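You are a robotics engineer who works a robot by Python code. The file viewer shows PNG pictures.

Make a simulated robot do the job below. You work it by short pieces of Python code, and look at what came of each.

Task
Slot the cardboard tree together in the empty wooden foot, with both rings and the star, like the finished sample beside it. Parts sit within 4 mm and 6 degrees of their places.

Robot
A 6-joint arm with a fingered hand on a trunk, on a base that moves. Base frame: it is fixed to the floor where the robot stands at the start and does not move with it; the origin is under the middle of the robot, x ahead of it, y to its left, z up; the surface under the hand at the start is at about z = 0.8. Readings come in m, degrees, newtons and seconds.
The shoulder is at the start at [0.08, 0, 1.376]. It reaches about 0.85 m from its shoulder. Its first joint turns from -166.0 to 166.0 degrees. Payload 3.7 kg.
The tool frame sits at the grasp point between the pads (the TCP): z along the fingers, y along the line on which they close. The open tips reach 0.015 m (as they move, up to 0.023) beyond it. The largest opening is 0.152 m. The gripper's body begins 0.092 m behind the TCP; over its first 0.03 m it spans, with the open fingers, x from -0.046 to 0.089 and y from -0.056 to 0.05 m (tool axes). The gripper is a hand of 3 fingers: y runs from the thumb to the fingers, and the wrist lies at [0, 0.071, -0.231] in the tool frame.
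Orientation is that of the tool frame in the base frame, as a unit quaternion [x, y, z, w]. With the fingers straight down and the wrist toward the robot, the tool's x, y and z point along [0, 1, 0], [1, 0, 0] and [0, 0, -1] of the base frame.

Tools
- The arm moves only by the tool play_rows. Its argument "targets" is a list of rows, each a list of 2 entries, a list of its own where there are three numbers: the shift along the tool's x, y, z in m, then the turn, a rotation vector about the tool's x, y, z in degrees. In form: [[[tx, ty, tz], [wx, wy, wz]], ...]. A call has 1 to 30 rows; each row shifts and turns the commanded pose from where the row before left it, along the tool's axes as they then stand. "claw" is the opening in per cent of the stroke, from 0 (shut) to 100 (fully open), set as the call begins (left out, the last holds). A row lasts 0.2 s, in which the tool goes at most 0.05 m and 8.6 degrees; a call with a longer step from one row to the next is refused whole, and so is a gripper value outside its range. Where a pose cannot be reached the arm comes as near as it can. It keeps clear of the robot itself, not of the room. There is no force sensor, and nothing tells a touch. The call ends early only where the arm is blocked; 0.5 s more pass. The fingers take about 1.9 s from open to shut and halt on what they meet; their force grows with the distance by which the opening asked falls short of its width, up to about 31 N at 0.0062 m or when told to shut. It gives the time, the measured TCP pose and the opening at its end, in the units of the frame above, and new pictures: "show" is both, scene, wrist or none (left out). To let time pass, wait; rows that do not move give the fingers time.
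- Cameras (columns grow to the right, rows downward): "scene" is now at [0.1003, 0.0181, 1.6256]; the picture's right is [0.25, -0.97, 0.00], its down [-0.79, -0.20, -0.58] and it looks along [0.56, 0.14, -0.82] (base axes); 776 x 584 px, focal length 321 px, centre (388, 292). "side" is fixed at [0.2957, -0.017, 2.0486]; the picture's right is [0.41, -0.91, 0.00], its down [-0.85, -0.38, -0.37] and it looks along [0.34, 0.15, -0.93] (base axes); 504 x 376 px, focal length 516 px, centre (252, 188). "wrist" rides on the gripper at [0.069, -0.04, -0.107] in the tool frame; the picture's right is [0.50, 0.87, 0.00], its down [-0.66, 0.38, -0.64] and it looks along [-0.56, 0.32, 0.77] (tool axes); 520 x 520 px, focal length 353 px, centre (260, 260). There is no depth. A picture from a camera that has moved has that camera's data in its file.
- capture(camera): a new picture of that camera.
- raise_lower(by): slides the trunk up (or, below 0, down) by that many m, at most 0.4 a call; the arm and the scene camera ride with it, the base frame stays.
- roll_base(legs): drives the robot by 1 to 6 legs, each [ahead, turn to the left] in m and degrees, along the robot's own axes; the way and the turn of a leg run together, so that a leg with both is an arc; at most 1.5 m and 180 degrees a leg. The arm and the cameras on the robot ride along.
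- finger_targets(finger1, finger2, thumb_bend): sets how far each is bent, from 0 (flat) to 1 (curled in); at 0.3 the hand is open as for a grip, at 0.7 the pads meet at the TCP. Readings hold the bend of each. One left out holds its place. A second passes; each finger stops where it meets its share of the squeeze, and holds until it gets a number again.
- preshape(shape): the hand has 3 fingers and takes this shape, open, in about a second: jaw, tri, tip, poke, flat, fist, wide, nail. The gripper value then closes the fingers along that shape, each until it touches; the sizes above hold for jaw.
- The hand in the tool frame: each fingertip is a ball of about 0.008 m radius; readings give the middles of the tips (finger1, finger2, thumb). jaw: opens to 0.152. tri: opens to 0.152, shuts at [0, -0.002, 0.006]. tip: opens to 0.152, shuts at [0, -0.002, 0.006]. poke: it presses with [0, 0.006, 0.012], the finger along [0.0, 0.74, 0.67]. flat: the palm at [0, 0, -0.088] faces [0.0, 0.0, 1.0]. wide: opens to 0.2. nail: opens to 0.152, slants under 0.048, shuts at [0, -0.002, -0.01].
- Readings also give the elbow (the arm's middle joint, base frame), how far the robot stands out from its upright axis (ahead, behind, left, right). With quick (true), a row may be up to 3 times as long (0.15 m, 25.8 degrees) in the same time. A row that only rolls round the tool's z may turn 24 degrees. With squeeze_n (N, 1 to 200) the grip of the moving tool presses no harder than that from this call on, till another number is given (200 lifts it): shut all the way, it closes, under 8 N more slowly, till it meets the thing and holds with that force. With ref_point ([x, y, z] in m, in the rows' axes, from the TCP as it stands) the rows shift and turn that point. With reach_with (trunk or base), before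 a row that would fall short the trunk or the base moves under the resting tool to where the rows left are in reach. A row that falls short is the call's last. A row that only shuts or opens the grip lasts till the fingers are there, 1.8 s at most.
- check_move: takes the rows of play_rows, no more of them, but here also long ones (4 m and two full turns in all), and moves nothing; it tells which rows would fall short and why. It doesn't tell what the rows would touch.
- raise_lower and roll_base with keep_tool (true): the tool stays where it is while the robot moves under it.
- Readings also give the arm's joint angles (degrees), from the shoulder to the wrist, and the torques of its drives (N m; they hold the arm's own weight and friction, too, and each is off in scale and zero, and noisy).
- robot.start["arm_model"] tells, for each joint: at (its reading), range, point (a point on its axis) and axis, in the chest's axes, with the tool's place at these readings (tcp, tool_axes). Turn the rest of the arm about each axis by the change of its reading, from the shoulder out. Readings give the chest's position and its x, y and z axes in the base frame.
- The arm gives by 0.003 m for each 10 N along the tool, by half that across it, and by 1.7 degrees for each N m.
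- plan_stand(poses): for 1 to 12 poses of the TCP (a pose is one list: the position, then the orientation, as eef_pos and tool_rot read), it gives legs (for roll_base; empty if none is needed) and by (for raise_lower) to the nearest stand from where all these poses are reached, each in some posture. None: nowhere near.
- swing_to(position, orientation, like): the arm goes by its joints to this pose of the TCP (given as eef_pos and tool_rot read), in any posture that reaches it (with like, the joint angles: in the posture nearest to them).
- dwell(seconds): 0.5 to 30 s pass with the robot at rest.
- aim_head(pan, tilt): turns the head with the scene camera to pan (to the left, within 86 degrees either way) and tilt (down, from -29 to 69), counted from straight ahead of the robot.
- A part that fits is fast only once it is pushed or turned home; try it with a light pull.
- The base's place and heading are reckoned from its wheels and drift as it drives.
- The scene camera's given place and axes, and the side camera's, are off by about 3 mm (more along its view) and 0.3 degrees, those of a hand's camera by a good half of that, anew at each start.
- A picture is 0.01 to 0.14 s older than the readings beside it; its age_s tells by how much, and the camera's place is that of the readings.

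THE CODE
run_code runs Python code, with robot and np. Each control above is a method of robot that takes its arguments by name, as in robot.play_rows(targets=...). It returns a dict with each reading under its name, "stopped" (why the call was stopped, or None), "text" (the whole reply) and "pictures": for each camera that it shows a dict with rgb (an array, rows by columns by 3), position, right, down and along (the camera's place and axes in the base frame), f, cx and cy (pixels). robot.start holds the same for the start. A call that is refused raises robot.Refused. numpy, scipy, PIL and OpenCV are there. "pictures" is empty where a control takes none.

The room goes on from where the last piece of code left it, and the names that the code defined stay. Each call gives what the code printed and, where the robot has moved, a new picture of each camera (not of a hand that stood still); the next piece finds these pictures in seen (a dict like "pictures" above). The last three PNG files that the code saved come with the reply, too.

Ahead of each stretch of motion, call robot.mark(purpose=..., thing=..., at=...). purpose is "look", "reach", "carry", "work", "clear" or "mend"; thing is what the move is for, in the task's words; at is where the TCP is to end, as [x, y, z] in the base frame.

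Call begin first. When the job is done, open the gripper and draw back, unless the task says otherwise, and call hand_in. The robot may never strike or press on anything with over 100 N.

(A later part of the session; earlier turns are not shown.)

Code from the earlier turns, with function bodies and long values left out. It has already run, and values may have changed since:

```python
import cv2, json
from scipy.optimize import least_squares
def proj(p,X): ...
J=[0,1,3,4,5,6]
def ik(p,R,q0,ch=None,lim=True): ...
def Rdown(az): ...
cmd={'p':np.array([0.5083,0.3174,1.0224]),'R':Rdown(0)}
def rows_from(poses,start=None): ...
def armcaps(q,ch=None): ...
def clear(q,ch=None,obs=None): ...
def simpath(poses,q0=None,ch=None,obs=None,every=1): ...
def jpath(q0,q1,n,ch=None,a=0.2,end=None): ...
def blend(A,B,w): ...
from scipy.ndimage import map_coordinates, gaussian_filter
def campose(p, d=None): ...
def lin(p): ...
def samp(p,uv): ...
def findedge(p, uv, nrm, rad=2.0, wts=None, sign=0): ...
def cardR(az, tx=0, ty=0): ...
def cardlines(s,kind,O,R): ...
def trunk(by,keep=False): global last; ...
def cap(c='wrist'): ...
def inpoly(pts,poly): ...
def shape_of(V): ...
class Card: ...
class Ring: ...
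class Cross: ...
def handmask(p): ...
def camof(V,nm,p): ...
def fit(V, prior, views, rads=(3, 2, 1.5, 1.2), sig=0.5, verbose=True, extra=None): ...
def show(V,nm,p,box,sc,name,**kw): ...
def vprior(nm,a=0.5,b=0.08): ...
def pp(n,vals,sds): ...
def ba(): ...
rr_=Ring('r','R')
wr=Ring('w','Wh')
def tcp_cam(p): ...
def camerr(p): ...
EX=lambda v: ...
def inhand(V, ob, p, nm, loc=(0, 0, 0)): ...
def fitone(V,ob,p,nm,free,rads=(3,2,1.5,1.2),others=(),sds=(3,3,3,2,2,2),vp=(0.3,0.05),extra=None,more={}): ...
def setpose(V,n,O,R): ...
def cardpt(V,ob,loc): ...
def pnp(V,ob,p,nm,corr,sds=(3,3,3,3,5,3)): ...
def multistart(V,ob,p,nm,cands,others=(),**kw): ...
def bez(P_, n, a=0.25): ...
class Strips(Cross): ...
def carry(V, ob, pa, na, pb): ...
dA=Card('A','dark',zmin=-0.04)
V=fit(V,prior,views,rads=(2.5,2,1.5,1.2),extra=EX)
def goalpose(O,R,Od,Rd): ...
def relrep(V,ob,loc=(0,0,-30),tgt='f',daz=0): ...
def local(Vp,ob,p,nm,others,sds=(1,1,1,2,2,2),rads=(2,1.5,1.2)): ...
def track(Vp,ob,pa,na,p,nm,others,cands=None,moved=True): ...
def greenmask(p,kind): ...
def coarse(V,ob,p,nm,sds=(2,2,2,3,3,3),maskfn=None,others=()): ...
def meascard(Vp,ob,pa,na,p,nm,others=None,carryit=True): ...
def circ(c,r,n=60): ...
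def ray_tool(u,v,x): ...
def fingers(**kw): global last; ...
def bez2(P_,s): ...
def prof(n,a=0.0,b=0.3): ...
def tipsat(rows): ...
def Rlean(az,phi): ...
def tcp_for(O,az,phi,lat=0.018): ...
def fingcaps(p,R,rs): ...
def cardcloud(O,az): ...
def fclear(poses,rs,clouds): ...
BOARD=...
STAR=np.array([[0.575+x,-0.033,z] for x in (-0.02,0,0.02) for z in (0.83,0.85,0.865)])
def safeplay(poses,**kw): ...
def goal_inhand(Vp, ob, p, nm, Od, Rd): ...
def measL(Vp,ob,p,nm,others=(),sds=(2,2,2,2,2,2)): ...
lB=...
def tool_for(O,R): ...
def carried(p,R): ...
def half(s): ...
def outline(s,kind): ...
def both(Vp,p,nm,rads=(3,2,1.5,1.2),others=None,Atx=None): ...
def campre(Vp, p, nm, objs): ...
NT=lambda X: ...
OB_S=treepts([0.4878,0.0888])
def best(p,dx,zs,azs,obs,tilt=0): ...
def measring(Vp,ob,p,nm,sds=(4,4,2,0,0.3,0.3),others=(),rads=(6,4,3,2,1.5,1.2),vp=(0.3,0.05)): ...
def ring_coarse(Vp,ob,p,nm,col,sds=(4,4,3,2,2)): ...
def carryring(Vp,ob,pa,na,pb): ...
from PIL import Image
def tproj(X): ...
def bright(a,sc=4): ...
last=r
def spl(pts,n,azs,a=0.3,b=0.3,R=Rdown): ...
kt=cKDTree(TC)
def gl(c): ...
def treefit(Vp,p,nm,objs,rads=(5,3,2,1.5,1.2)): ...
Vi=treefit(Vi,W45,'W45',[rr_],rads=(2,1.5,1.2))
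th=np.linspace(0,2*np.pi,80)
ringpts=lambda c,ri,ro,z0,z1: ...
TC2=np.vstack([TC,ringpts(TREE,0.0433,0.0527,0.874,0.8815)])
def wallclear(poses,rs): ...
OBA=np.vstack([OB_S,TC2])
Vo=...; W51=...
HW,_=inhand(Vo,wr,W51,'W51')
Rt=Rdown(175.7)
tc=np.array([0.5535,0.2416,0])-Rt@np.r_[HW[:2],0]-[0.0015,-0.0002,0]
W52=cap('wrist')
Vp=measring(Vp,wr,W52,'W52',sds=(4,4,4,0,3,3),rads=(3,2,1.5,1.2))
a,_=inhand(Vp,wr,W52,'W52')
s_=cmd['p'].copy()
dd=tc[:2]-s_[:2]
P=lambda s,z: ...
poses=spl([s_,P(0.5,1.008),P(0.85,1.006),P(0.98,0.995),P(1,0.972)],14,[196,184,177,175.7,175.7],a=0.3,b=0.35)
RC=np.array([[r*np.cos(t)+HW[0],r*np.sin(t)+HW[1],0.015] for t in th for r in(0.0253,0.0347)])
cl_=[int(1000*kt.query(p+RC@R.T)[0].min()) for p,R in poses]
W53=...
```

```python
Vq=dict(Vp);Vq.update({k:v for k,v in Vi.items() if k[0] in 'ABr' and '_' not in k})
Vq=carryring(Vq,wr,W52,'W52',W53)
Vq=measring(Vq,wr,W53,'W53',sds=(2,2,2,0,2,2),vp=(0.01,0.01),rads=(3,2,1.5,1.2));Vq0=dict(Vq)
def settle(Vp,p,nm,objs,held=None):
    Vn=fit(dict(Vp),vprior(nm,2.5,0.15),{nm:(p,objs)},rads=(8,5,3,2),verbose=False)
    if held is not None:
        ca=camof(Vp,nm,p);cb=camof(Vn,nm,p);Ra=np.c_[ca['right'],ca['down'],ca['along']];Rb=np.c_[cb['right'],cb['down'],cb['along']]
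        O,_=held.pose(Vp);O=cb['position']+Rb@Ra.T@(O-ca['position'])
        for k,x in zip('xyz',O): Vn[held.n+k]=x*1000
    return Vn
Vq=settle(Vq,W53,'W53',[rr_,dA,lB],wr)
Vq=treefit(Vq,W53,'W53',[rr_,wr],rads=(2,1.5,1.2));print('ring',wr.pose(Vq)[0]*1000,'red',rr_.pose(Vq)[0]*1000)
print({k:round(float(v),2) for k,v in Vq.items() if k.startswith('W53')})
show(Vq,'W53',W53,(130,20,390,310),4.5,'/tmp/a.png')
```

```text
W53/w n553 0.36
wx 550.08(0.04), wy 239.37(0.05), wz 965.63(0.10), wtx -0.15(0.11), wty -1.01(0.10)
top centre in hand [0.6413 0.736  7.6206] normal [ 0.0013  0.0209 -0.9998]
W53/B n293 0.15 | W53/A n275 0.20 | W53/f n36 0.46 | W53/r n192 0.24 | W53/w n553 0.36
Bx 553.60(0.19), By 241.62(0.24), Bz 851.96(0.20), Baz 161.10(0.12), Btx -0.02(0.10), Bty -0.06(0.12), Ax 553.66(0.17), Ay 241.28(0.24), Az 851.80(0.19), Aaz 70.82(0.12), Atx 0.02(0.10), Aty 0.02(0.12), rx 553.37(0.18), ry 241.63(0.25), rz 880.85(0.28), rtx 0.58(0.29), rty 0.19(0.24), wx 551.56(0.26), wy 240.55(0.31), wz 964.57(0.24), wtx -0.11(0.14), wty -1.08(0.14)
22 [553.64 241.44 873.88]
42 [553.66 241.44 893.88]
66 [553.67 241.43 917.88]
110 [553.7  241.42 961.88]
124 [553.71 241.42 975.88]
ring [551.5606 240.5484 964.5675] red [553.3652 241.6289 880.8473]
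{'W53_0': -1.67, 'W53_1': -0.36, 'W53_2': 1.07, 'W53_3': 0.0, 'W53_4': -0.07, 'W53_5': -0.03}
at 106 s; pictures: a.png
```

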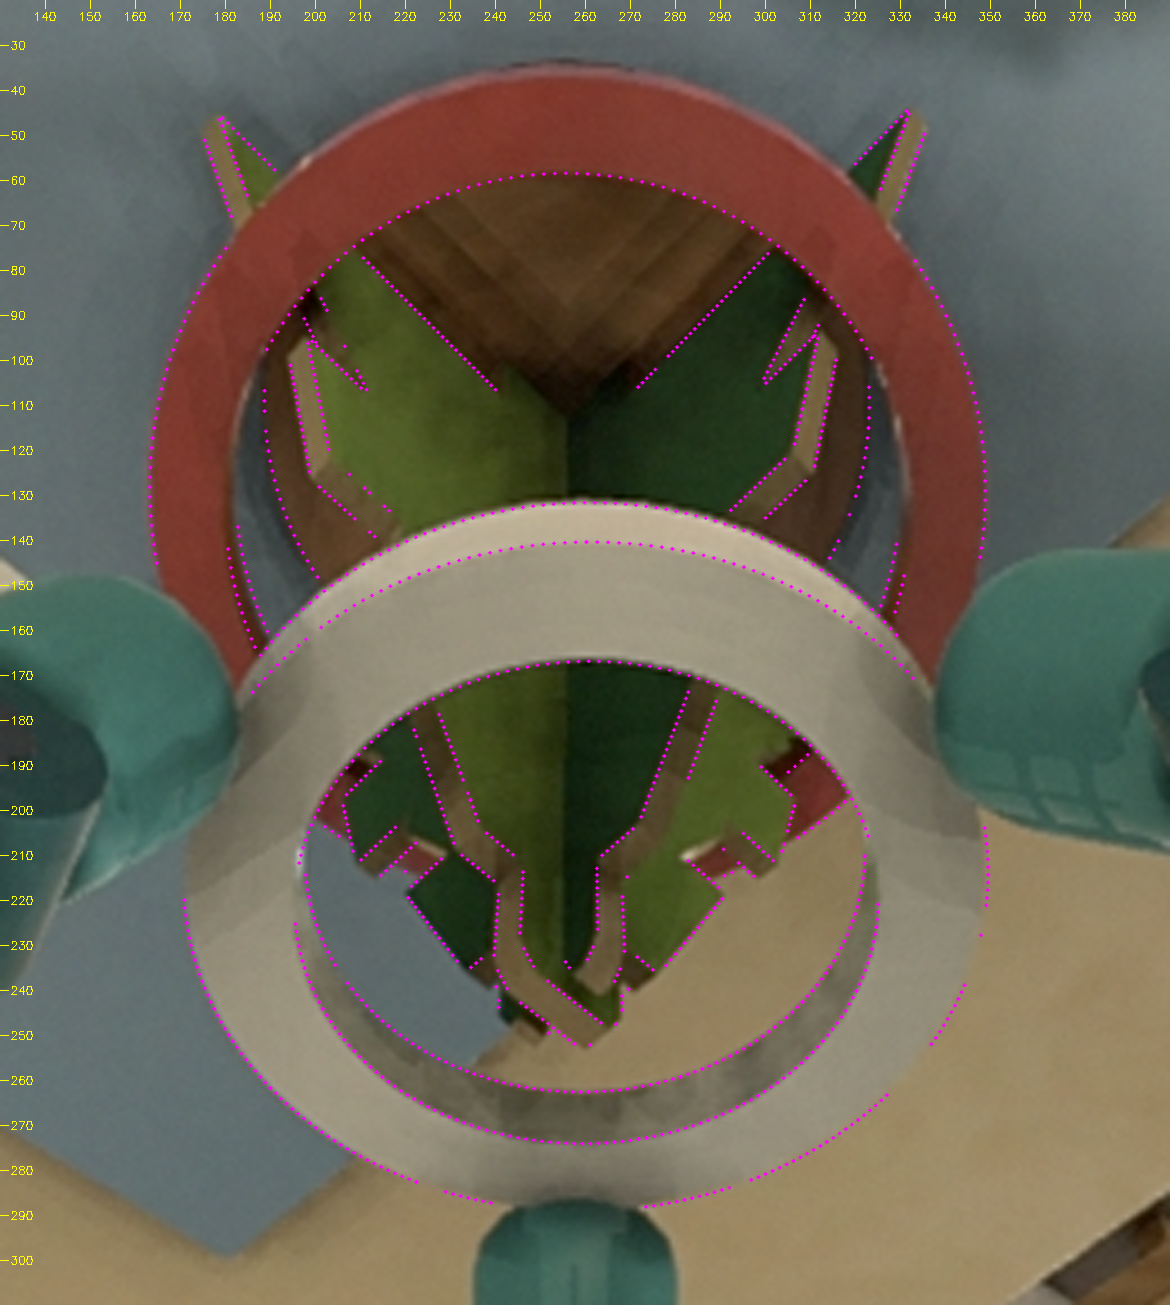

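```python
s_=cmd['p'].copy();R=cmd['R'];goal=s_+[0.0021,0.0009,-0.0382]
poses=[(np.r_[s_[:2]+(goal[:2]-s_[:2])*min(1,(k+1)/2),s_[2]+(goal[2]-s_[2])*f],R) for k,f in enumerate(prof(7,0.25,0.6))]
robot.mark(purpose='carry',thing='white ring',at=goal.tolist())
r=safeplay(poses,show='wrist');W54=r['pictures']['wrist'];camerr(W54)
Vr=carryring(Vq,wr,W53,'W53',W54)
Vr=measring(Vr,wr,W54,'W54',sds=(2,2,2,0,2,2),vp=(0.01,0.01),rads=(3,2,1.5,1.2),others=[])
Vr=settle(Vr,W54,'W54',[rr_,dA,lB],wr)
Vr=treefit(Vr,W54,'W54',[rr_,wr],rads=(2,1.5,1.2));print('ring',wr.pose(Vr)[0]*1000,'red',rr_.pose(Vr)[0]*1000)
show(Vr,'W54',W54,(110,20,410,380),3.6,'/tmp/a.png')
```

```text
stopped None t 107.5 pos [0.5542 0.2404 0.933 ] err mm [-0.8 -2.9 -0.8] rot err [-0.24  0.09 -0.16] w 0.0649
 q [-34.7, 30.5, 0.0, 96.7, -24.1, -93.9, -149.8] chest [0.0498, 0.0002, 1.3111] tips [[0.0362, 0.0205, 0.0055], [-0.0357, 0.0214, 0.0061], [0.0004, -0.0392, 0.0061]] bend [0.52, 0.53, 0.53] tq [0.23, 10.63, -0.75, 3.7, -0.39, 0.67, -0.02]
cam-derived tcp [0.5556 0.2425 0.9342] minus cmd mm [ 0.6  -0.74  0.42] rot [-0.27  0.08 -0.18]
W54/w n469 0.39
wx 554.75(0.04), wy 242.03(0.05), wz 926.58(0.09), wtx -0.19(0.13), wty -0.47(0.11)
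top centre in hand [0.5072 0.7568 7.6405] normal [ 0.002   0.0094 -1.    ]
W54/B n398 0.17 | W54/A n412 0.16 | W54/f n30 0.16 | W54/r n137 0.19 | W54/w n441 0.37
Bx 553.57(0.17), By 241.70(0.25), Bz 851.85(0.18), Baz 160.94(0.12), Btx 0.05(0.10), Bty 0.06(0.11), Ax 553.38(0.15), Ay 241.48(0.24), Az 851.79(0.17), Aaz 70.75(0.11), Atx -0.24(0.10), Aty 0.08(0.11), rx 553.17(0.17), ry 241.77(0.25), rz 880.82(0.23), rtx 1.05(0.25), rty 0.19(0.25), wx 554.28(0.21), wy 241.65(0.28), wz 925.60(0.19), wtx -0.22(0.16), wty -0.43(0.15)
22 [553.43 241.63 873.82]
42 [553.38 241.67 893.82]
66 [553.33 241.72 917.82]
110 [553.24 241.8  961.82]
124 [553.21 241.83 975.82]
ring [554.2779 241.6469 925.6008] red [553.1746 241.7734 880.8167]
at 107 s; pictures: scene, wrist, side, a.png
```

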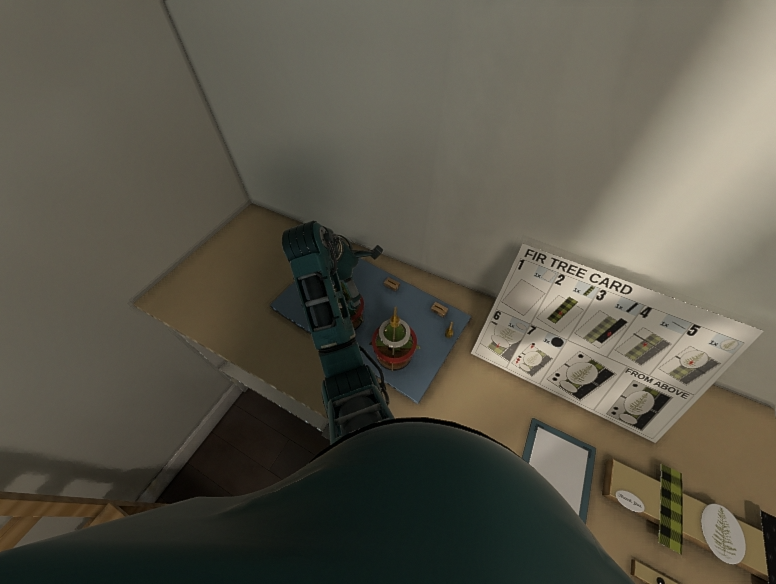

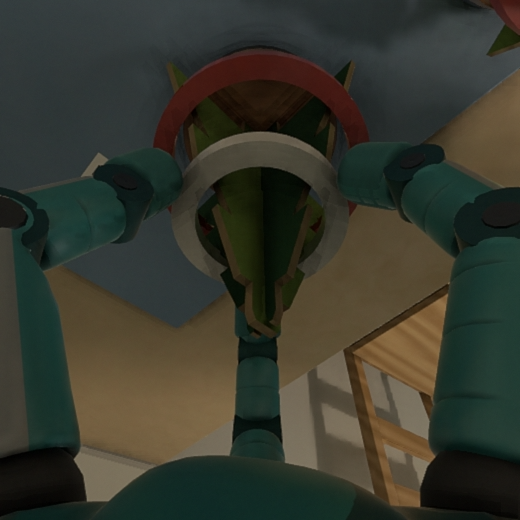

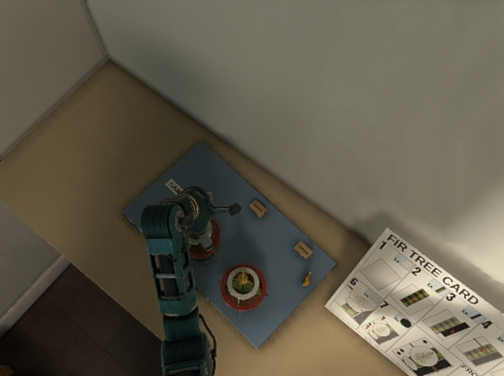

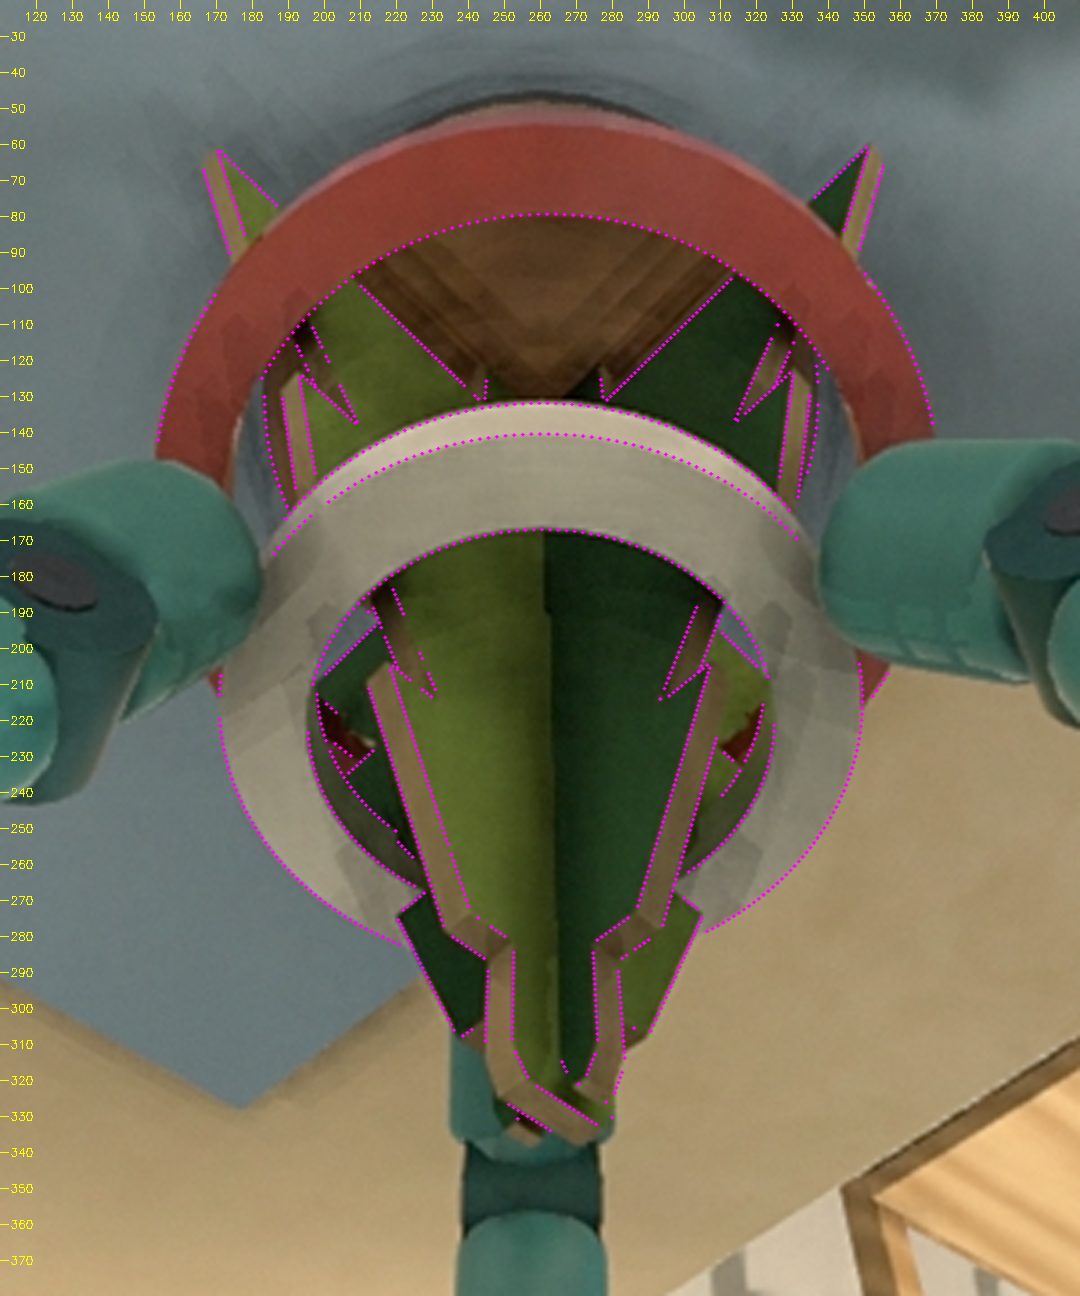

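```python
s_=cmd['p'].copy();R=cmd['R']
robot.mark(purpose='clear',thing='white ring',at=(s_+[0,0,0.092]).tolist())
r=safeplay([(s_,R),(s_,R),(s_+[0,0,0.004],R)],claw=56,squeeze_n=10,show='none')
Tt=np.array(r['fingertips']);print(np.hypot(Tt[:,0],Tt[:,1])*1000)
if (np.hypot(Tt[:,0],Tt[:,1])>0.047).all():
    trunk(0.088)
    W55=cap('wrist');camerr(W55)
    Vs=settle(Vr,W55,'W55',[rr_,wr,dA,lB])
    Vs=treefit(Vs,W55,'W55',[rr_,wr],rads=(2,1.5,1.2));print('white',wr.pose(Vs)[0]*1000,'red',rr_.pose(Vs)[0]*1000)
    show(Vs,'W55',W55,(140,0,380,240),4.5,'/tmp/a.png')
```

```text
stopped None t 109.4 pos [0.5546 0.2404 0.9371] err mm [-0.4 -2.9 -0.7] rot err [-0.16  0.01 -0.16] w 0.0844
 q [-34.7, 30.8, 0.0, 97.1, -24.1, -94.5, -150.0] chest [0.05, 0.0003, 1.3111] tips [[0.0441, 0.0255, 0.0065], [-0.0434, 0.0251, 0.0058], [-0.0001, -0.0502, 0.0058]] bend [0.48, 0.48, 0.48] tq [0.4, 10.87, -1.68, 4.34, -0.4, 0.58, -0.04]
[50.9417 50.1355 50.2001]
stopped None t 111.1 pos [0.554  0.2404 1.0255] err mm [-1.  -2.9 -0.3] rot err [-0.24  0.09 -0.16] w 0.0844
 q [-34.7, 30.5, 0.0, 97.0, -24.1, -94.2, -149.9] chest [0.0503, 0.0005, 1.4004] tips [[0.0441, 0.0255, 0.0065], [-0.0434, 0.0251, 0.0058], [-0.0001, -0.0502, 0.0058]] bend [0.48, 0.48, 0.48] tq [-0.09, 10.49, -1.12, 4.81, -0.44, 0.66, -0.12]
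cam-derived tcp [0.5546 0.2417 1.0248] minus cmd mm [-0.38 -1.6  -1.03] rot [-0.24  0.11 -0.31]
W55/B n207 0.15 | W55/A n206 0.20 | W55/f n16 0.28 | W55/r n161 0.14 | W55/w n199 0.12
Bx 553.79(0.28), By 241.64(0.27), Bz 851.87(0.23), Baz 160.82(0.15), Btx 0.10(0.11), Bty 0.11(0.16), Ax 553.53(0.19), Ay 241.61(0.26), Az 851.86(0.20), Aaz 70.46(0.13), Atx -0.17(0.11), Aty -0.02(0.15), rx 553.44(0.21), ry 241.71(0.28), rz 880.31(0.52), rtx 0.73(0.40), rty 0.46(0.31), wx 554.56(0.24), wy 241.49(0.30), wz 925.75(0.53), wtx -0.22(0.29), wty 0.06(0.29)
22 [553.61 241.65 873.86]
42 [553.57 241.68 893.86]
66 [553.52 241.72 917.86]
110 [553.43 241.78 961.86]
124 [553.4  241.8  975.86]
white [554.5604 241.4895 925.7479] red [553.4391 241.7126 880.3082]
at 111 s; pictures: scene, wrist, side, a.png
```

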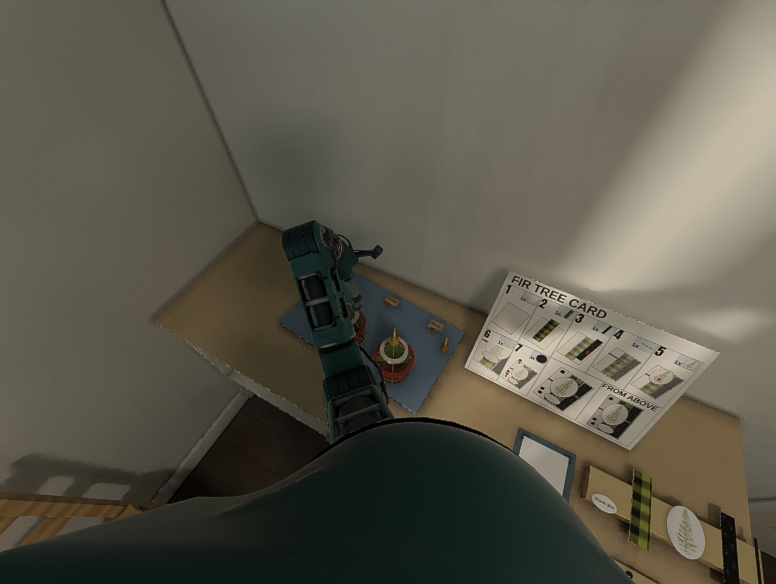

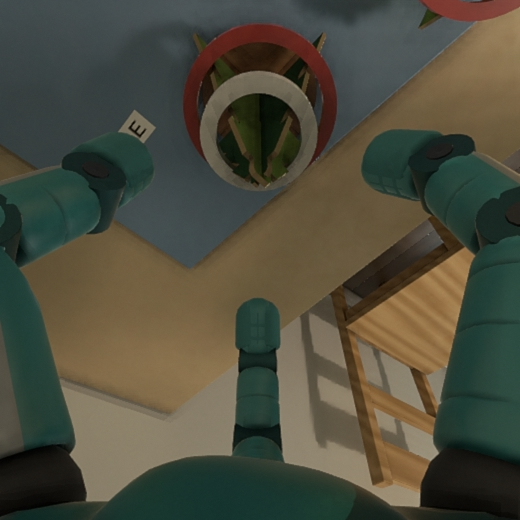

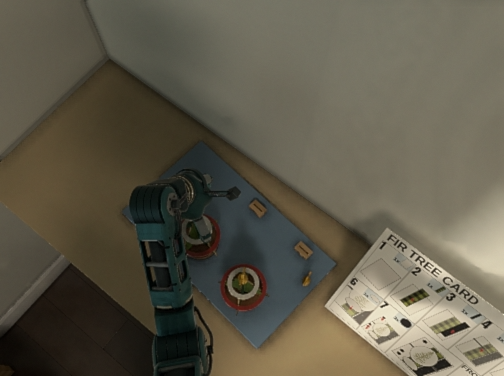

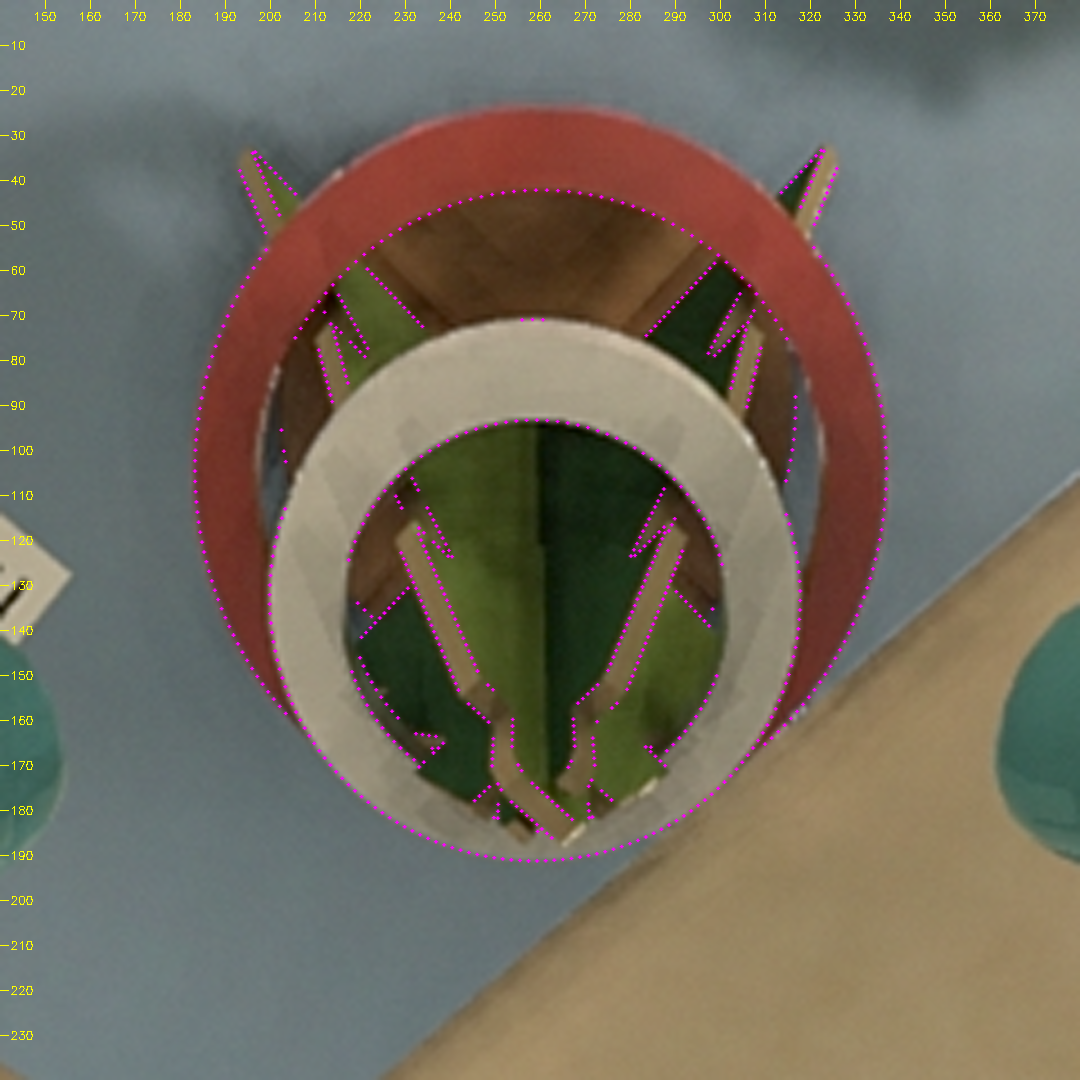

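```python
cands={k:v for k,v in list(globals().items()) if isinstance(v,dict) and 'rgb' in v and 'position' in v and v['rgb'].shape[0]==520 and k[0]=='W'}
def crops(X,rad,n=6,size=380):
    L=[]
    for k,p in cands.items():
        c=camof(V,'none',p);dep=(X-c['position'])@c['along']
        if dep<0.03: continue
        uv=proj(c,X[None])[0]
        if (uv>10).all() and (uv<510).all() and handmask(p)[int(uv[1]),int(uv[0])]==0: L.append((dep,k,uv))
    L.sort(key=lambda x:x[0]);out=[]
    print([(k,round(d_,3)) for d_,k,_ in L])
    for dep,k,uv in L[:n]:
        h=353*rad/dep;M=np.array([[size/(2*h),0,-(uv[0]-h)*size/(2*h)],[0,size/(2*h),-(uv[1]-h)*size/(2*h)]])
        im=cv2.warpAffine(cands[k]['rgb'],M,(size,size),flags=cv2.INTER_CUBIC);im=np.clip((im/255.)**0.7*300,0,255).astype(np.uint8)
        cv2.putText(im,k,(5,20),0,0.7,(255,255,255),2);out.append(im)
    while len(out)<n: out.append(np.zeros((size,size,3),np.uint8))
    return out
o1=crops(np.array([0.575,-0.033,0.838]),0.04,4);o2=crops(np.array([0.488,0.089,0.985]),0.045,4)
Image.fromarray(np.vstack([np.hstack(o1),np.hstack(o2)])).save('/tmp/a.png')
C_=cap('scene');S_=cap('side')
Image.fromarray(np.hstack([bright(C_['rgb'][300:400,360:480],6),bright(S_['rgb'][230:330,210:330],6)])).save('/tmp/b.png')
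```

```text
[('W0', np.float64(0.49))]
[('W0', np.float64(0.282))]
at 111 s; pictures: a.png, b.png
```

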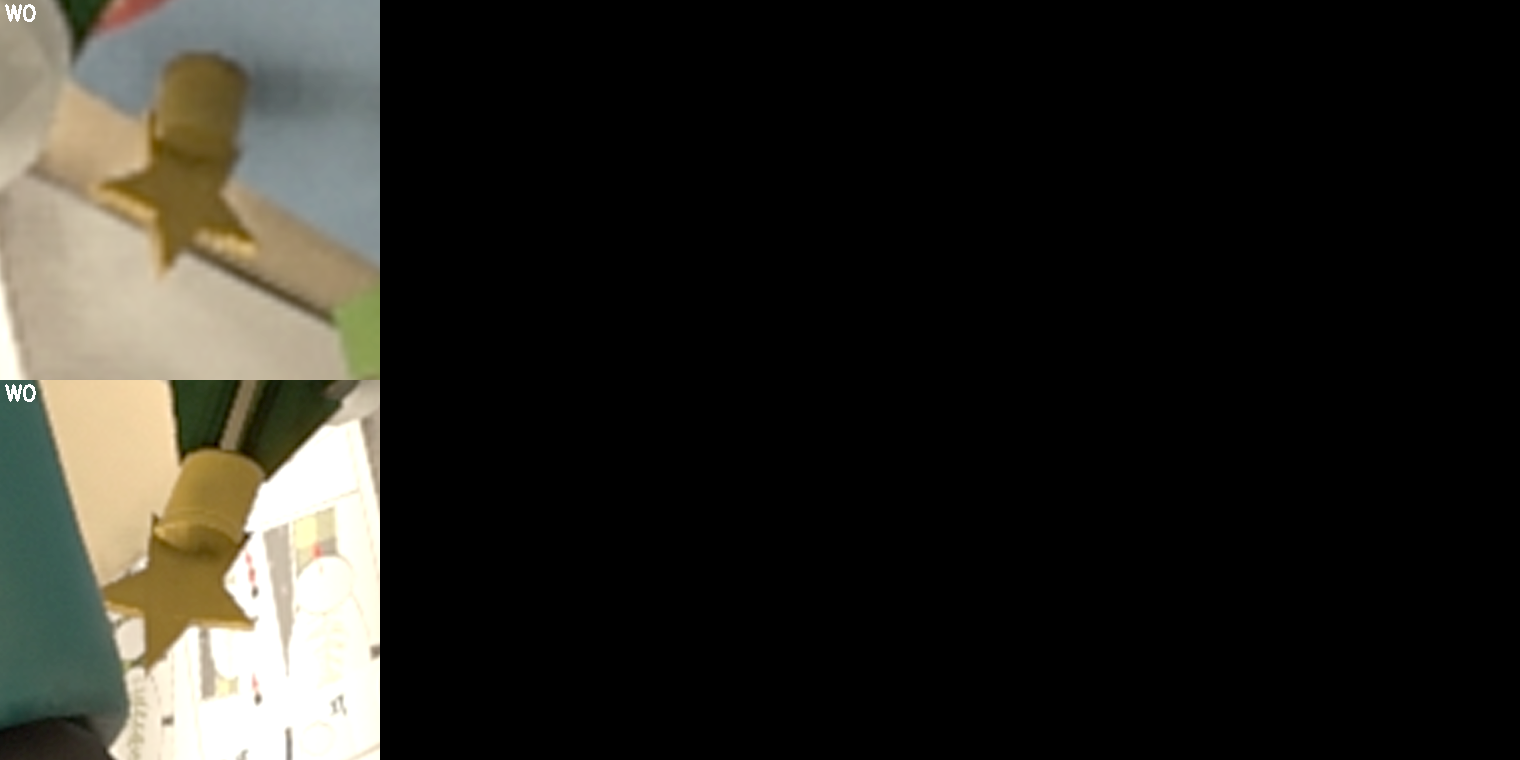

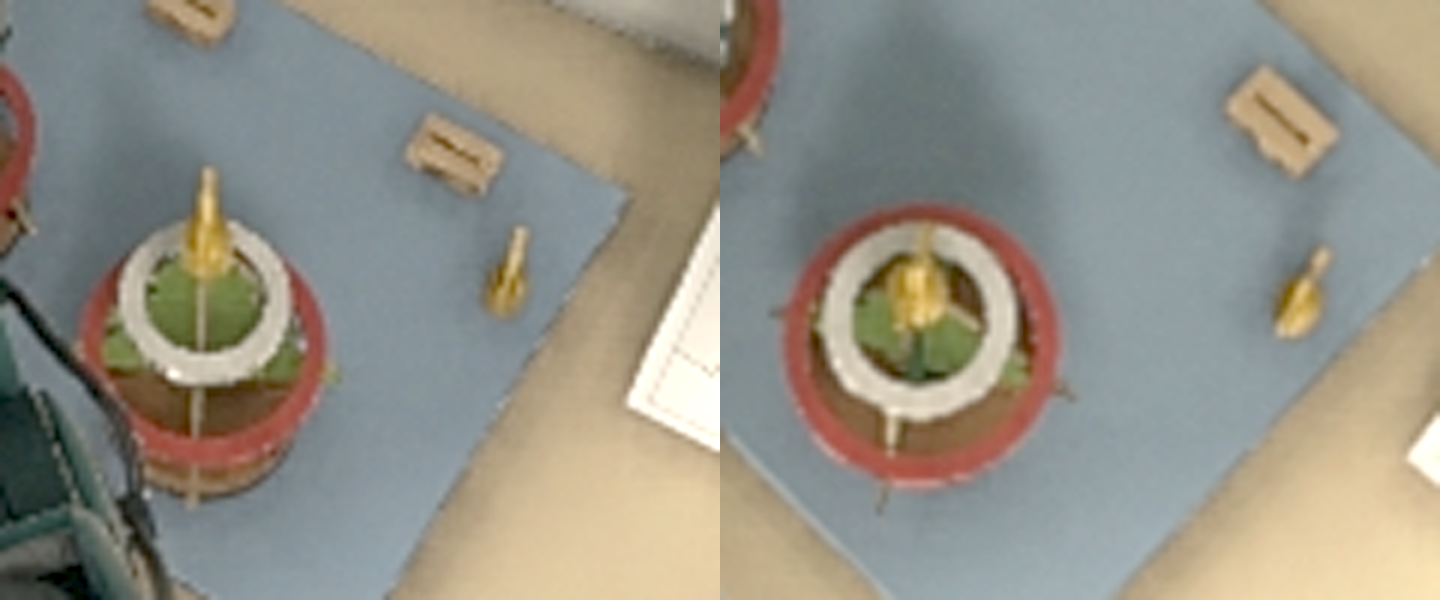

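```python
from matplotlib.path import Path as MPath
''' ''' 
```

```text
Traceback (most recent call last):
  File "code108", line 1, in <module>
    from matplotlib.path import Path as MPath
ModuleNotFoundError: No module named 'matplotlib'
at 111 s; pictures: none, as the robot has not moved
```

```python
def starout(V):
    a=np.radians(90+36*np.arange(10));r=np.where(np.arange(10)%2==0,V['SR'],V['Sr'])
    return np.c_[r*np.cos(a),V['Sz']+r*np.sin(a)]/1000
class StarOb:
    def __init__(s,n): s.n=n
    def pose(s,V):
        n=s.n;return np.array([V[n+'x'],V[n+'y'],V[n+'z']])/1000,cardR(V[n+'az'],V[n+'tx'],V[n+'ty'])
    def loc(s,V,key):
        ty,i,f,sg=key;o=starout(V);q=o[i]*(1-f[:,None])+o[(i+1)%10]*f[:,None];L=np.c_[q[:,0],sg*V['St']/2000,q[:,1]]
        r=V['Scr']/1000;h=V['Sch']/1000
        L=np.where((ty==1)[:,None],np.c_[r*np.cos(f),r*np.sin(f),sg*h],L)
        return np.where((ty==2)[:,None],np.c_[r*np.cos(sg),r*np.sin(sg),f*h],L)
    def pts(s,V,key):
        O,R=s.pose(V);return O+s.loc(V,key)@R.T
    def tang(s,V,key): return s.pts(V,(key[0],key[1],key[2]+0.01,key[3]))
    def inside(s,V,Q,m=0.0002):
        cyl=(np.hypot(Q[:,0],Q[:,1])<V['Scr']/1000-m)&(Q[:,2]>m)&(Q[:,2]<V['Sch']/1000-m)
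        return cyl|((np.abs(Q[:,1])<V['St']/2000-m/2)&inpoly(Q[:,[0,2]],starout(V)))
    def hides(s,V,X,c):
        O,R=s.pose(V);Xl=(X-O)@R;cl=(c-O)@R;u=cl-Xl;u/=np.linalg.norm(u,axis=1)[:,None]
        t0=np.maximum(((np.array([0,0,0.025])-Xl)*u).sum(1)-0.035,0.0008)
        ts=np.arange(0,0.07,0.0007);Q=Xl[:,None]+(t0[:,None]+ts)[:,:,None]*u[:,None]
        return s.inside(V,Q.reshape(-1,3)).reshape(len(X),-1).any(1)
    def keys(s,V,cam):
        O,R=s.pose(V);cl=(cam['position']-O)@R;fs=np.sign(cl[1]);o=starout(V);K=[];px=np.linalg.norm(cl)/353
        for i in range(10):
            a,b=o[i],o[(i+1)%10];d=b-a;n=np.array([d[1],-d[0]]);vis=(cl[[0,2]]-(a+b)/2)@n>0
            for sg in ([fs,-fs] if vis else [fs]):
                e=proj(cam,O+np.array([[a[0],sg*V['St']/2000,a[1]],[b[0],sg*V['St']/2000,b[1]]])@R.T);L=np.linalg.norm(e[1]-e[0])
                if L>4: K+=[(0,i,x/L,sg) for x in np.arange(1.5,L-1.4,1.0)]
        r=V['Scr']/1000;a0=np.arctan2(cl[1],cl[0]);da=np.arccos(r/np.hypot(cl[0],cl[1]))
        for a in np.arange(-np.pi,np.pi,px/r):
            if abs(a)<da: K.append((1,0,a0+a,0))
            K.append((1,0,a0+a,1))
        for sg in(a0+da,a0-da): K+=[(2,0,f,sg) for f in np.arange(0.05,0.95,1.5*px/(V['Sch']/1000))]
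        K=np.array(K);key=(K[:,0].astype(int),K[:,1].astype(int),K[:,2],K[:,3])
        ok=~s.hides(V,s.pts(V,key),cam['position'])
        return tuple(a[ok] for a in key)
st=StarOb('s');st2=StarOb('u')
def goldmask(p):
    im=cv2.GaussianBlur(p['rgb'].astype(np.float32),(0,0),0.6)+1;r,g,b=im[...,0],im[...,1],im[...,2]
    return (b<0.42*r)&(g>0.62*r)&(g<0.92*r)&(r>25)
def starsil(V,ob,cam,box,ss=4):
    x0,y0,x1,y1=box;im=np.zeros(((y1-y0)*ss,(x1-x0)*ss),np.uint8);O,R=ob.pose(V)
    def fill(L,hull=False):
        uv=((proj(cam,O+np.array(L)@R.T)-[x0,y0])*ss-0.5)*16;uv=np.round(uv).astype(np.int32)
        cv2.fillPoly(im,[cv2.convexHull(uv) if hull else uv],255,cv2.LINE_8,4)
    o=starout(V);t=V['St']/2000
    for sg in(-t,t): fill(np.c_[o[:,0],np.full(10,sg),o[:,1]])
    for i in range(10): fill([[o[j%10,0],sg,o[j%10,1]] for j in(i,i+1) for sg in(-t,t)],True)
    a=np.linspace(0,2*np.pi,40);fill([[V['Scr']/1000*np.cos(x),V['Scr']/1000*np.sin(x),z] for x in a for z in(0,V['Sch']/1000)],True)
    return cv2.resize(im.astype(np.float32)/255,(x1-x0,y1-y0),interpolation=cv2.INTER_AREA)
def starcoarse(V,ob,p,nm,pri,blurs=(4,2,1)):
    cam=camof(V,nm,p);O,R=ob.pose(V);uv=proj(cam,(O+R@[0,0,0.025])[None])[0];h=int(353*0.042/((O-cam['position'])@cam['along']))+4
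    box=(max(0,int(uv[0])-h),max(0,int(uv[1])-h),min(520,int(uv[0])+h),min(520,int(uv[1])+h))
    m=goldmask(p)[box[1]:box[3],box[0]:box[2]].astype(np.float32)
    im=p['rgb'].astype(np.float32)+1;w=1-cv2.dilate(((im[...,1]>1.3*im[...,0])&(im[...,2]>1.15*im[...,0])).astype(np.uint8),np.ones((3,3),np.uint8))[box[1]:box[3],box[0]:box[2]].astype(np.float32)
    ks=list(pri);x0=np.array([V[k] for k in ks],float);sd=np.array([pri[k] for k in ks],float);x=x0.copy()
    for b in blurs:
        def f(x):
            VV=dict(V);VV.update(zip(ks,x));return np.r_[gaussian_filter((starsil(VV,ob,cam,box)-m)*w,b).ravel()*3,(x-x0)/sd]
        x=least_squares(f,x,jac=lambda x:np.array([(f(x+e)-f(x-e))/0.5 for e in np.eye(len(x))*0.25]).T,max_nfev=12).x
    VV=dict(V);VV.update(zip(ks,x));print('coarse',dict(zip(ks,x.round(2).tolist())));return VV
Vt=dict(Vs);Vt.update(SR=20,Sr=8.5,Sz=32,St=4,Scr=9.5,Sch=18,sx=575,sy=-33,sz=812,saz=-5,stx=0,sty=0,ux=488,uy=89,uz=962,uaz=14,utx=0,uty=0)
W0_=cands['W0']
Vt=starcoarse(Vt,st2,W0_,'W0',dict(ux=3,uy=1,uz=1,uaz=10,SR=3,Sr=2,Sz=3,St=0.5,Scr=2,Sch=3))
Vt=starcoarse(Vt,st,W0_,'W0',dict(sx=3,sy=3,saz=10))
Vt=fit(Vt,{**{k:(Vt[k],2) for k in('SR','Sr','Sz','St','Scr','Sch','ux','sx','sy')},'uy':(Vt['uy'],0.5),'uz':(962,0.7),'uaz':(Vt['uaz'],5),'saz':(Vt['saz'],5)},{'W0':(W0_,[st,st2])},rads=(1.5,1.2))
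for ob,fn in((st,'a'),(st2,'b')):
    uv=proj(camof(Vt,'W0',W0_),(ob.pose(Vt)[0]+[0,0,0.025])[None])[0].astype(int);h=30 if ob is st else 50
    show(Vt,'W0',W0_,(uv[0]-h,uv[1]-h,uv[0]+h,uv[1]+h),400/h,'/tmp/%s.png'%fn)
```

```text
coarse {'ux': 487.31, 'uy': 90.15, 'uz': 958.89, 'uaz': 10.88, 'SR': 17.79, 'Sr': 7.82, 'Sz': 31.99, 'St': 3.52, 'Scr': 9.2, 'Sch': 19.25}
coarse {'sx': 573.79, 'sy': -31.49, 'saz': -5.02}
W0/s n132 0.38 | W0/u n266 0.28
SR 19.77(0.24), Sr 8.77(0.10), Sz 30.47(0.16), St 3.82(0.29), Scr 9.62(0.09), Sch 19.31(0.16), ux 487.58(0.05), sx 573.82(0.14), sy -31.51(0.27), uy 90.70(0.46), uz 960.81(0.28), uaz 9.14(0.67), saz -5.00(1.23)
at 111 s; pictures: a.png, b.png
```

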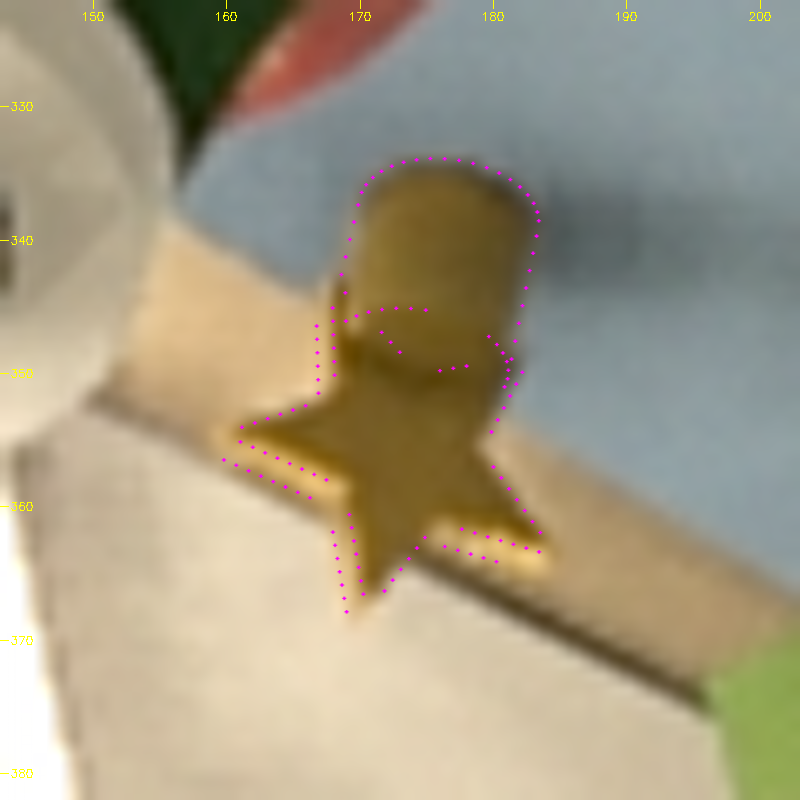

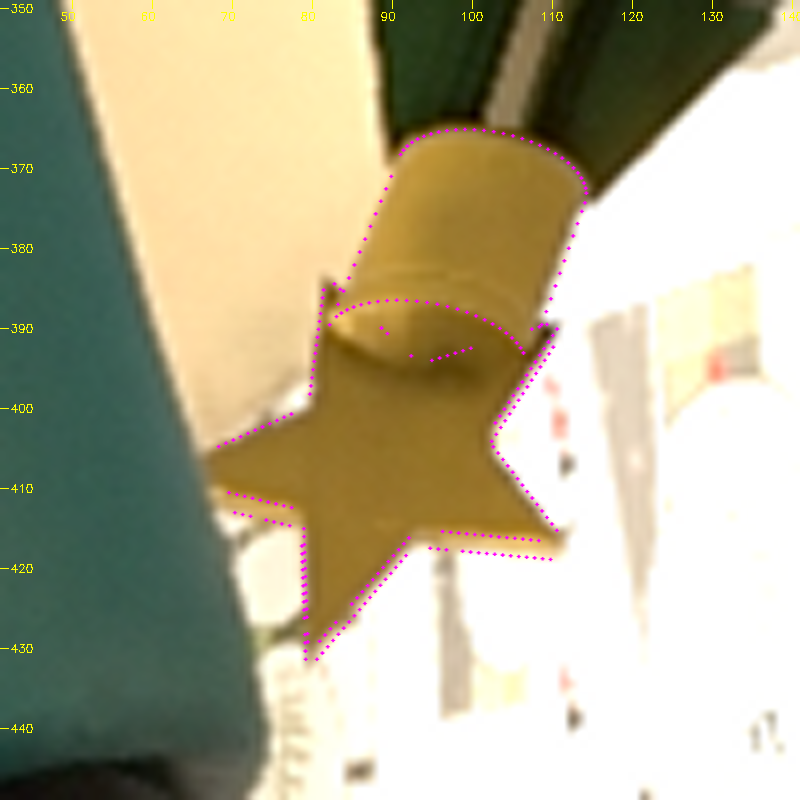

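```python
Vt.update(SR=20.0,Sr=8.8,Sz=30.7,St=3.9,Scr=9.6,Sch=19.3)
s_=cmd['p'].copy();sg_=np.array([0.5745,-0.0315,0.892])
poses=spl([s_,(0.583,0.175,1.024),(0.602,0.095,0.995),(0.598,0.025,0.945),(0.583,-0.018,0.908),sg_],20,[175.7,146,114,85,63,55],a=0.2,b=0.25)
rw=np.array(rows_from(poses));print(np.linalg.norm(rw[:,0],axis=1).max(),np.linalg.norm(rw[:,1],axis=1).max())
print(fclear(poses,(0.034,)*3,{'TC':TC2,'S':OB_S,'B':BOARD,'star':STAR}),wallclear(poses,(0.034,)*3))
low=(np.r_[sg_[:2],0.8282],Rdown(55))
simpath(poses+[low],every=2,obs=np.vstack([OBA,BOARD]))
print(fclear([low],(0.034,)*3,{'S':OB_S,'B':BOARD}))
print(robot.check_move(targets=rows_from(poses+[low]))['text'][:400])
```

```text
0.01966160174389011 7.895188513799929
{'TC': [41, 37, 34, 36, 47, 62, 77, 94, 111, 126, 133, 136, 140, 145, 152, 156, 157, 159, 160, 160], 'S': [99, 94, 86, 78, 69, 62, 55, 49, 43, 38, 32, 28, 27, 33, 41, 49, 49, 46, 45, 44], 'B': [314, 304, 290, 273, 258, 245, 224, 200, 178, 157, 138, 121, 105, 90, 79, 72, 63, 56, 52, 51], 'star': [280, 273, 263, 251, 237, 219, 200, 181, 162, 142, 123, 104, 86, 69, 54, 41, 32, 27, 19, 15]} [180, 173, 164, 153, 145, 138, 132, 128, 126, 126, 123, 119, 111, 104, 99, 97, 97, 98, 99, 100]
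0 [0.557 0.238 1.026] [ -35.   31.   97.  -25.  -95. -148.] err 0.0 clear obs 0.129 wall 0.187
2 [0.568 0.215 1.025] [ -32.   31.   95.  -29.  -97. -142.] err 0.0 clear obs 0.127 wall 0.179
4 [0.582 0.178 1.024] [ -29.   33.   93.  -35. -101. -133.] err 0.0 clear obs 0.117 wall 0.157
6 [0.593 0.142 1.017] [ -25.   34.   89.  -39. -104. -124.] err 0.0 clear obs 0.105 wall 0.138
8 [0.601 0.107 1.001] [ -21.   34.   84.  -42. -107. -114.] err 0.0 clear obs 0.093 wall 0.122
10 [0.602 0.072 0.982] [ -17.   34.   80.  -43. -110. -104.] err 0.0 clear obs 0.082 wall 0.113
12 [0.6   0.041 0.958] [ -13.   34.   75.  -43. -111.  -94.] err 0.0 clear obs 0.073 wall 0.108
14 [0.595 0.011 0.934] [  -9.   35.   68.  -41. -114.  -82.] err 0.0 clear obs 0.069 wall 0.105
16 [ 0.584 -0.015  0.911] [  -6.   35.   62.  -38. -115.  -70.] err 3.3 clear obs 0.068 wall 0.099
17 [ 0.58  -0.024  0.902] [  -4.   35.   60.  -36. -115.  -66.] err 5.1 clear obs 0.068 wall 0.094
18 [ 0.576 -0.029  0.896] [  -3.   35.   58.  -35. -115.  -63.] err 5.9 clear obs 0.068 wall 0.092
19 [ 0.574 -0.032  0.892] [  -3.   35.   57.  -34. -115.  -61.] err 6.3 clear obs 0.066 wall 0.091
20 [ 0.574 -0.032  0.828] [  -3.   38.   38.  -31. -102.  -51.] err 0.0 clear obs 0.045 wall 0.094
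{'S': [21], 'B': [30]}
would fall short: row 17, 18, 19, 20 (row 17: joint 5 at its end (1 is at the shoulder); short by 0.008 m and 3.0 degrees; another posture of the arm reaches the last pose; with reach_with the robot looks for a place from which the rows are in reach)
fingertips at the last pose, as now bent (base frame): [[0.552, 0.011, 0.823], [0.623, -0.039, 0.823], [0.545, -0.076, 0.823]]
at 111 s; pictures: scene, wrist, side
```

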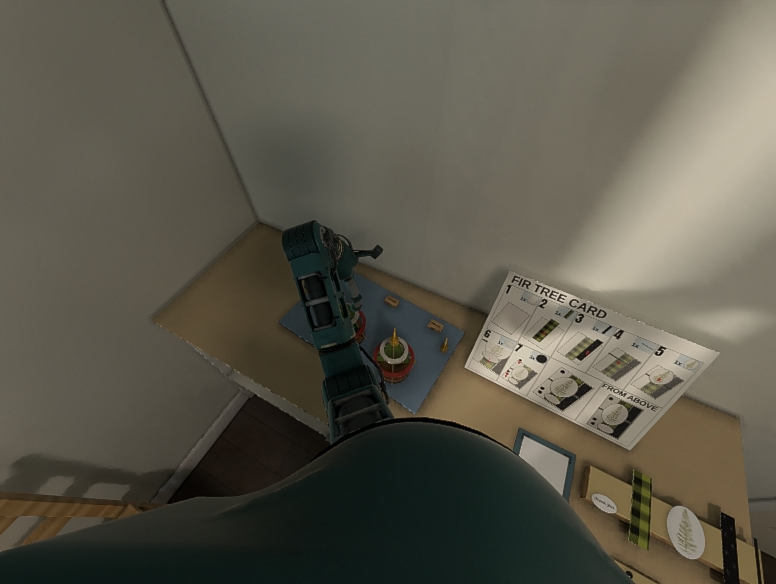

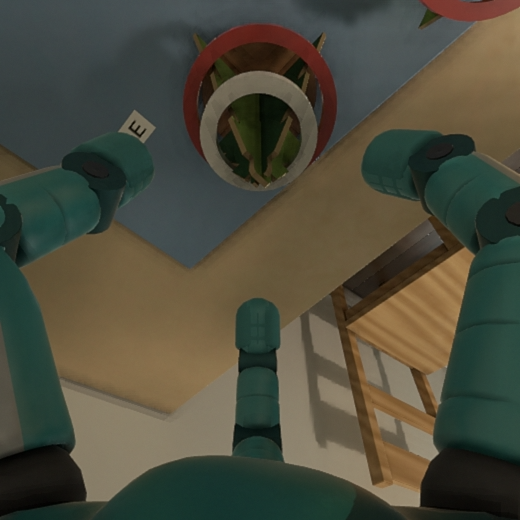

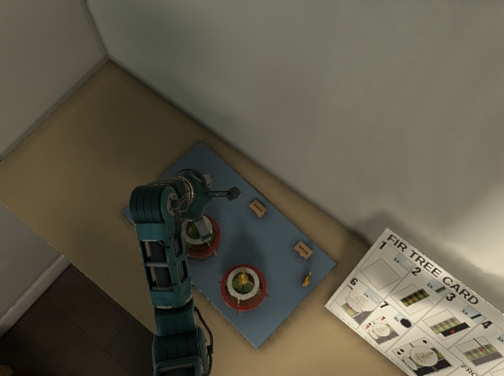

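```python
sg_=np.array([0.5750,-0.0310,0.889])
poses=spl([s_,(0.583,0.175,1.024),(0.604,0.095,0.995),(0.600,0.025,0.943),(0.584,-0.018,0.906),sg_],18,[175.7,148,118,92,76,70],a=0.2,b=0.25)
rw=np.array(rows_from(poses));print(np.linalg.norm(rw[:,0],axis=1).max(),np.linalg.norm(rw[:,1],axis=1).max())
fc=fclear(poses,(0.034,)*3,{'TC':TC2,'S':OB_S,'B':BOARD,'star':STAR});print({k:min(v) for k,v in fc.items()})
simpath(poses,every=2,obs=np.vstack([OBA,BOARD]))
if min(min(v) for v in fc.values())>=10:
    robot.mark(purpose='reach',thing='star',at=[0.5745,-0.0315,0.828])
    r=safeplay(poses,claw=34,show='wrist')
    if r:
        W56=r['pictures']['wrist'];camerr(W56)
        Vu=starcoarse(Vt,st,W56,'W56',dict(sx=3,sy=3,saz=5),blurs=(6,3,1))
        Vu=fit(Vu,{**{k:(Vu[k],0.4) for k in('SR','Sr','Sz','St','Scr','Sch')},'sx':(Vu['sx'],2),'sy':(Vu['sy'],2),'sz':(812,1),'saz':(Vu['saz'],3)},{'W56':(W56,[st])},rads=(3,2,1.5,1.2))
        print(inhand(Vu,st,W56,'W56'))
        uv=proj(camof(Vu,'W56',W56),(st.pose(Vu)[0]+[0,0,0.025])[None])[0].astype(int)
        show(Vu,'W56',W56,(uv[0]-70,uv[1]-70,uv[0]+70,uv[1]+70),7,'/tmp/a.png')
```

```text
0.022048639595511527 8.243374798010665
{'TC': 34, 'S': 28, 'B': 43, 'star': 14}
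0 [0.558 0.237 1.026] [ -35.   31.   97.  -25.  -95. -148.] err 0.0 clear obs 0.129 wall 0.187
2 [0.57  0.209 1.025] [ -32.   31.   95.  -30.  -97. -142.] err 0.0 clear obs 0.125 wall 0.176
4 [0.585 0.168 1.023] [ -28.   33.   92.  -36. -101. -132.] err 0.0 clear obs 0.114 wall 0.151
6 [0.599 0.128 1.011] [ -23.   34.   88.  -39. -104. -123.] err 0.0 clear obs 0.100 wall 0.129
8 [0.604 0.089 0.992] [ -19.   34.   83.  -42. -106. -112.] err 0.0 clear obs 0.087 wall 0.115
10 [0.602 0.053 0.966] [ -15.   33.   78.  -42. -108. -102.] err 0.0 clear obs 0.075 wall 0.108
12 [0.599 0.019 0.938] [ -11.   33.   72.  -42. -109.  -92.] err 0.0 clear obs 0.068 wall 0.103
14 [ 0.587 -0.012  0.912] [  -7.   32.   68.  -40. -110.  -82.] err 0.0 clear obs 0.063 wall 0.108
16 [ 0.577 -0.028  0.893] [  -5.   31.   66.  -39. -110.  -76.] err 0.0 clear obs 0.060 wall 0.112
17 [ 0.575 -0.031  0.889] [  -4.   31.   65.  -39. -110.  -75.] err 0.0 clear obs 0.059 wall 0.112
stopped None t 115.0 pos [ 0.5729 -0.0346  0.8889] err mm [-2.1 -3.6 -0.1] rot err [-0.11  0.02 -0.28] w 0.0508
 q [-4.0, 31.1, 0.0, 65.1, -38.7, -110.1, -74.9] chest [0.0501, 0.0001, 1.4004] tips [[0.0291, 0.0172, 0.006], [-0.0289, 0.0176, 0.0059], [-0.0003, -0.0343, 0.0058]] bend [0.57, 0.57, 0.57] tq [0.31, 10.05, -0.97, 3.61, -0.57, -0.06, -0.02]
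cam-derived tcp [ 0.5744 -0.0326  0.889 ] minus cmd mm [-0.6  -1.59 -0.04] rot [-0.18 -0.   -0.32]
coarse {'sx': 572.66, 'sy': -31.34, 'saz': -3.52}
W56/s n397 0.22
SR 19.92(0.36), Sr 8.72(0.24), Sz 30.71(0.26), St 4.21(0.05), Scr 9.71(0.06), Sch 19.13(0.20), sx 572.53(0.39), sy -31.39(0.07), sz 811.90(0.89), saz -5.78(0.11)
(array([0.0023, 0.0007, 0.0771]), array([[-0.968 ,  0.251 , -0.0011],
       [ 0.251 ,  0.968 , -0.003 ],
       [ 0.0004, -0.0032, -1.    ]]))
at 115 s; pictures: scene, wrist, side, a.png
```

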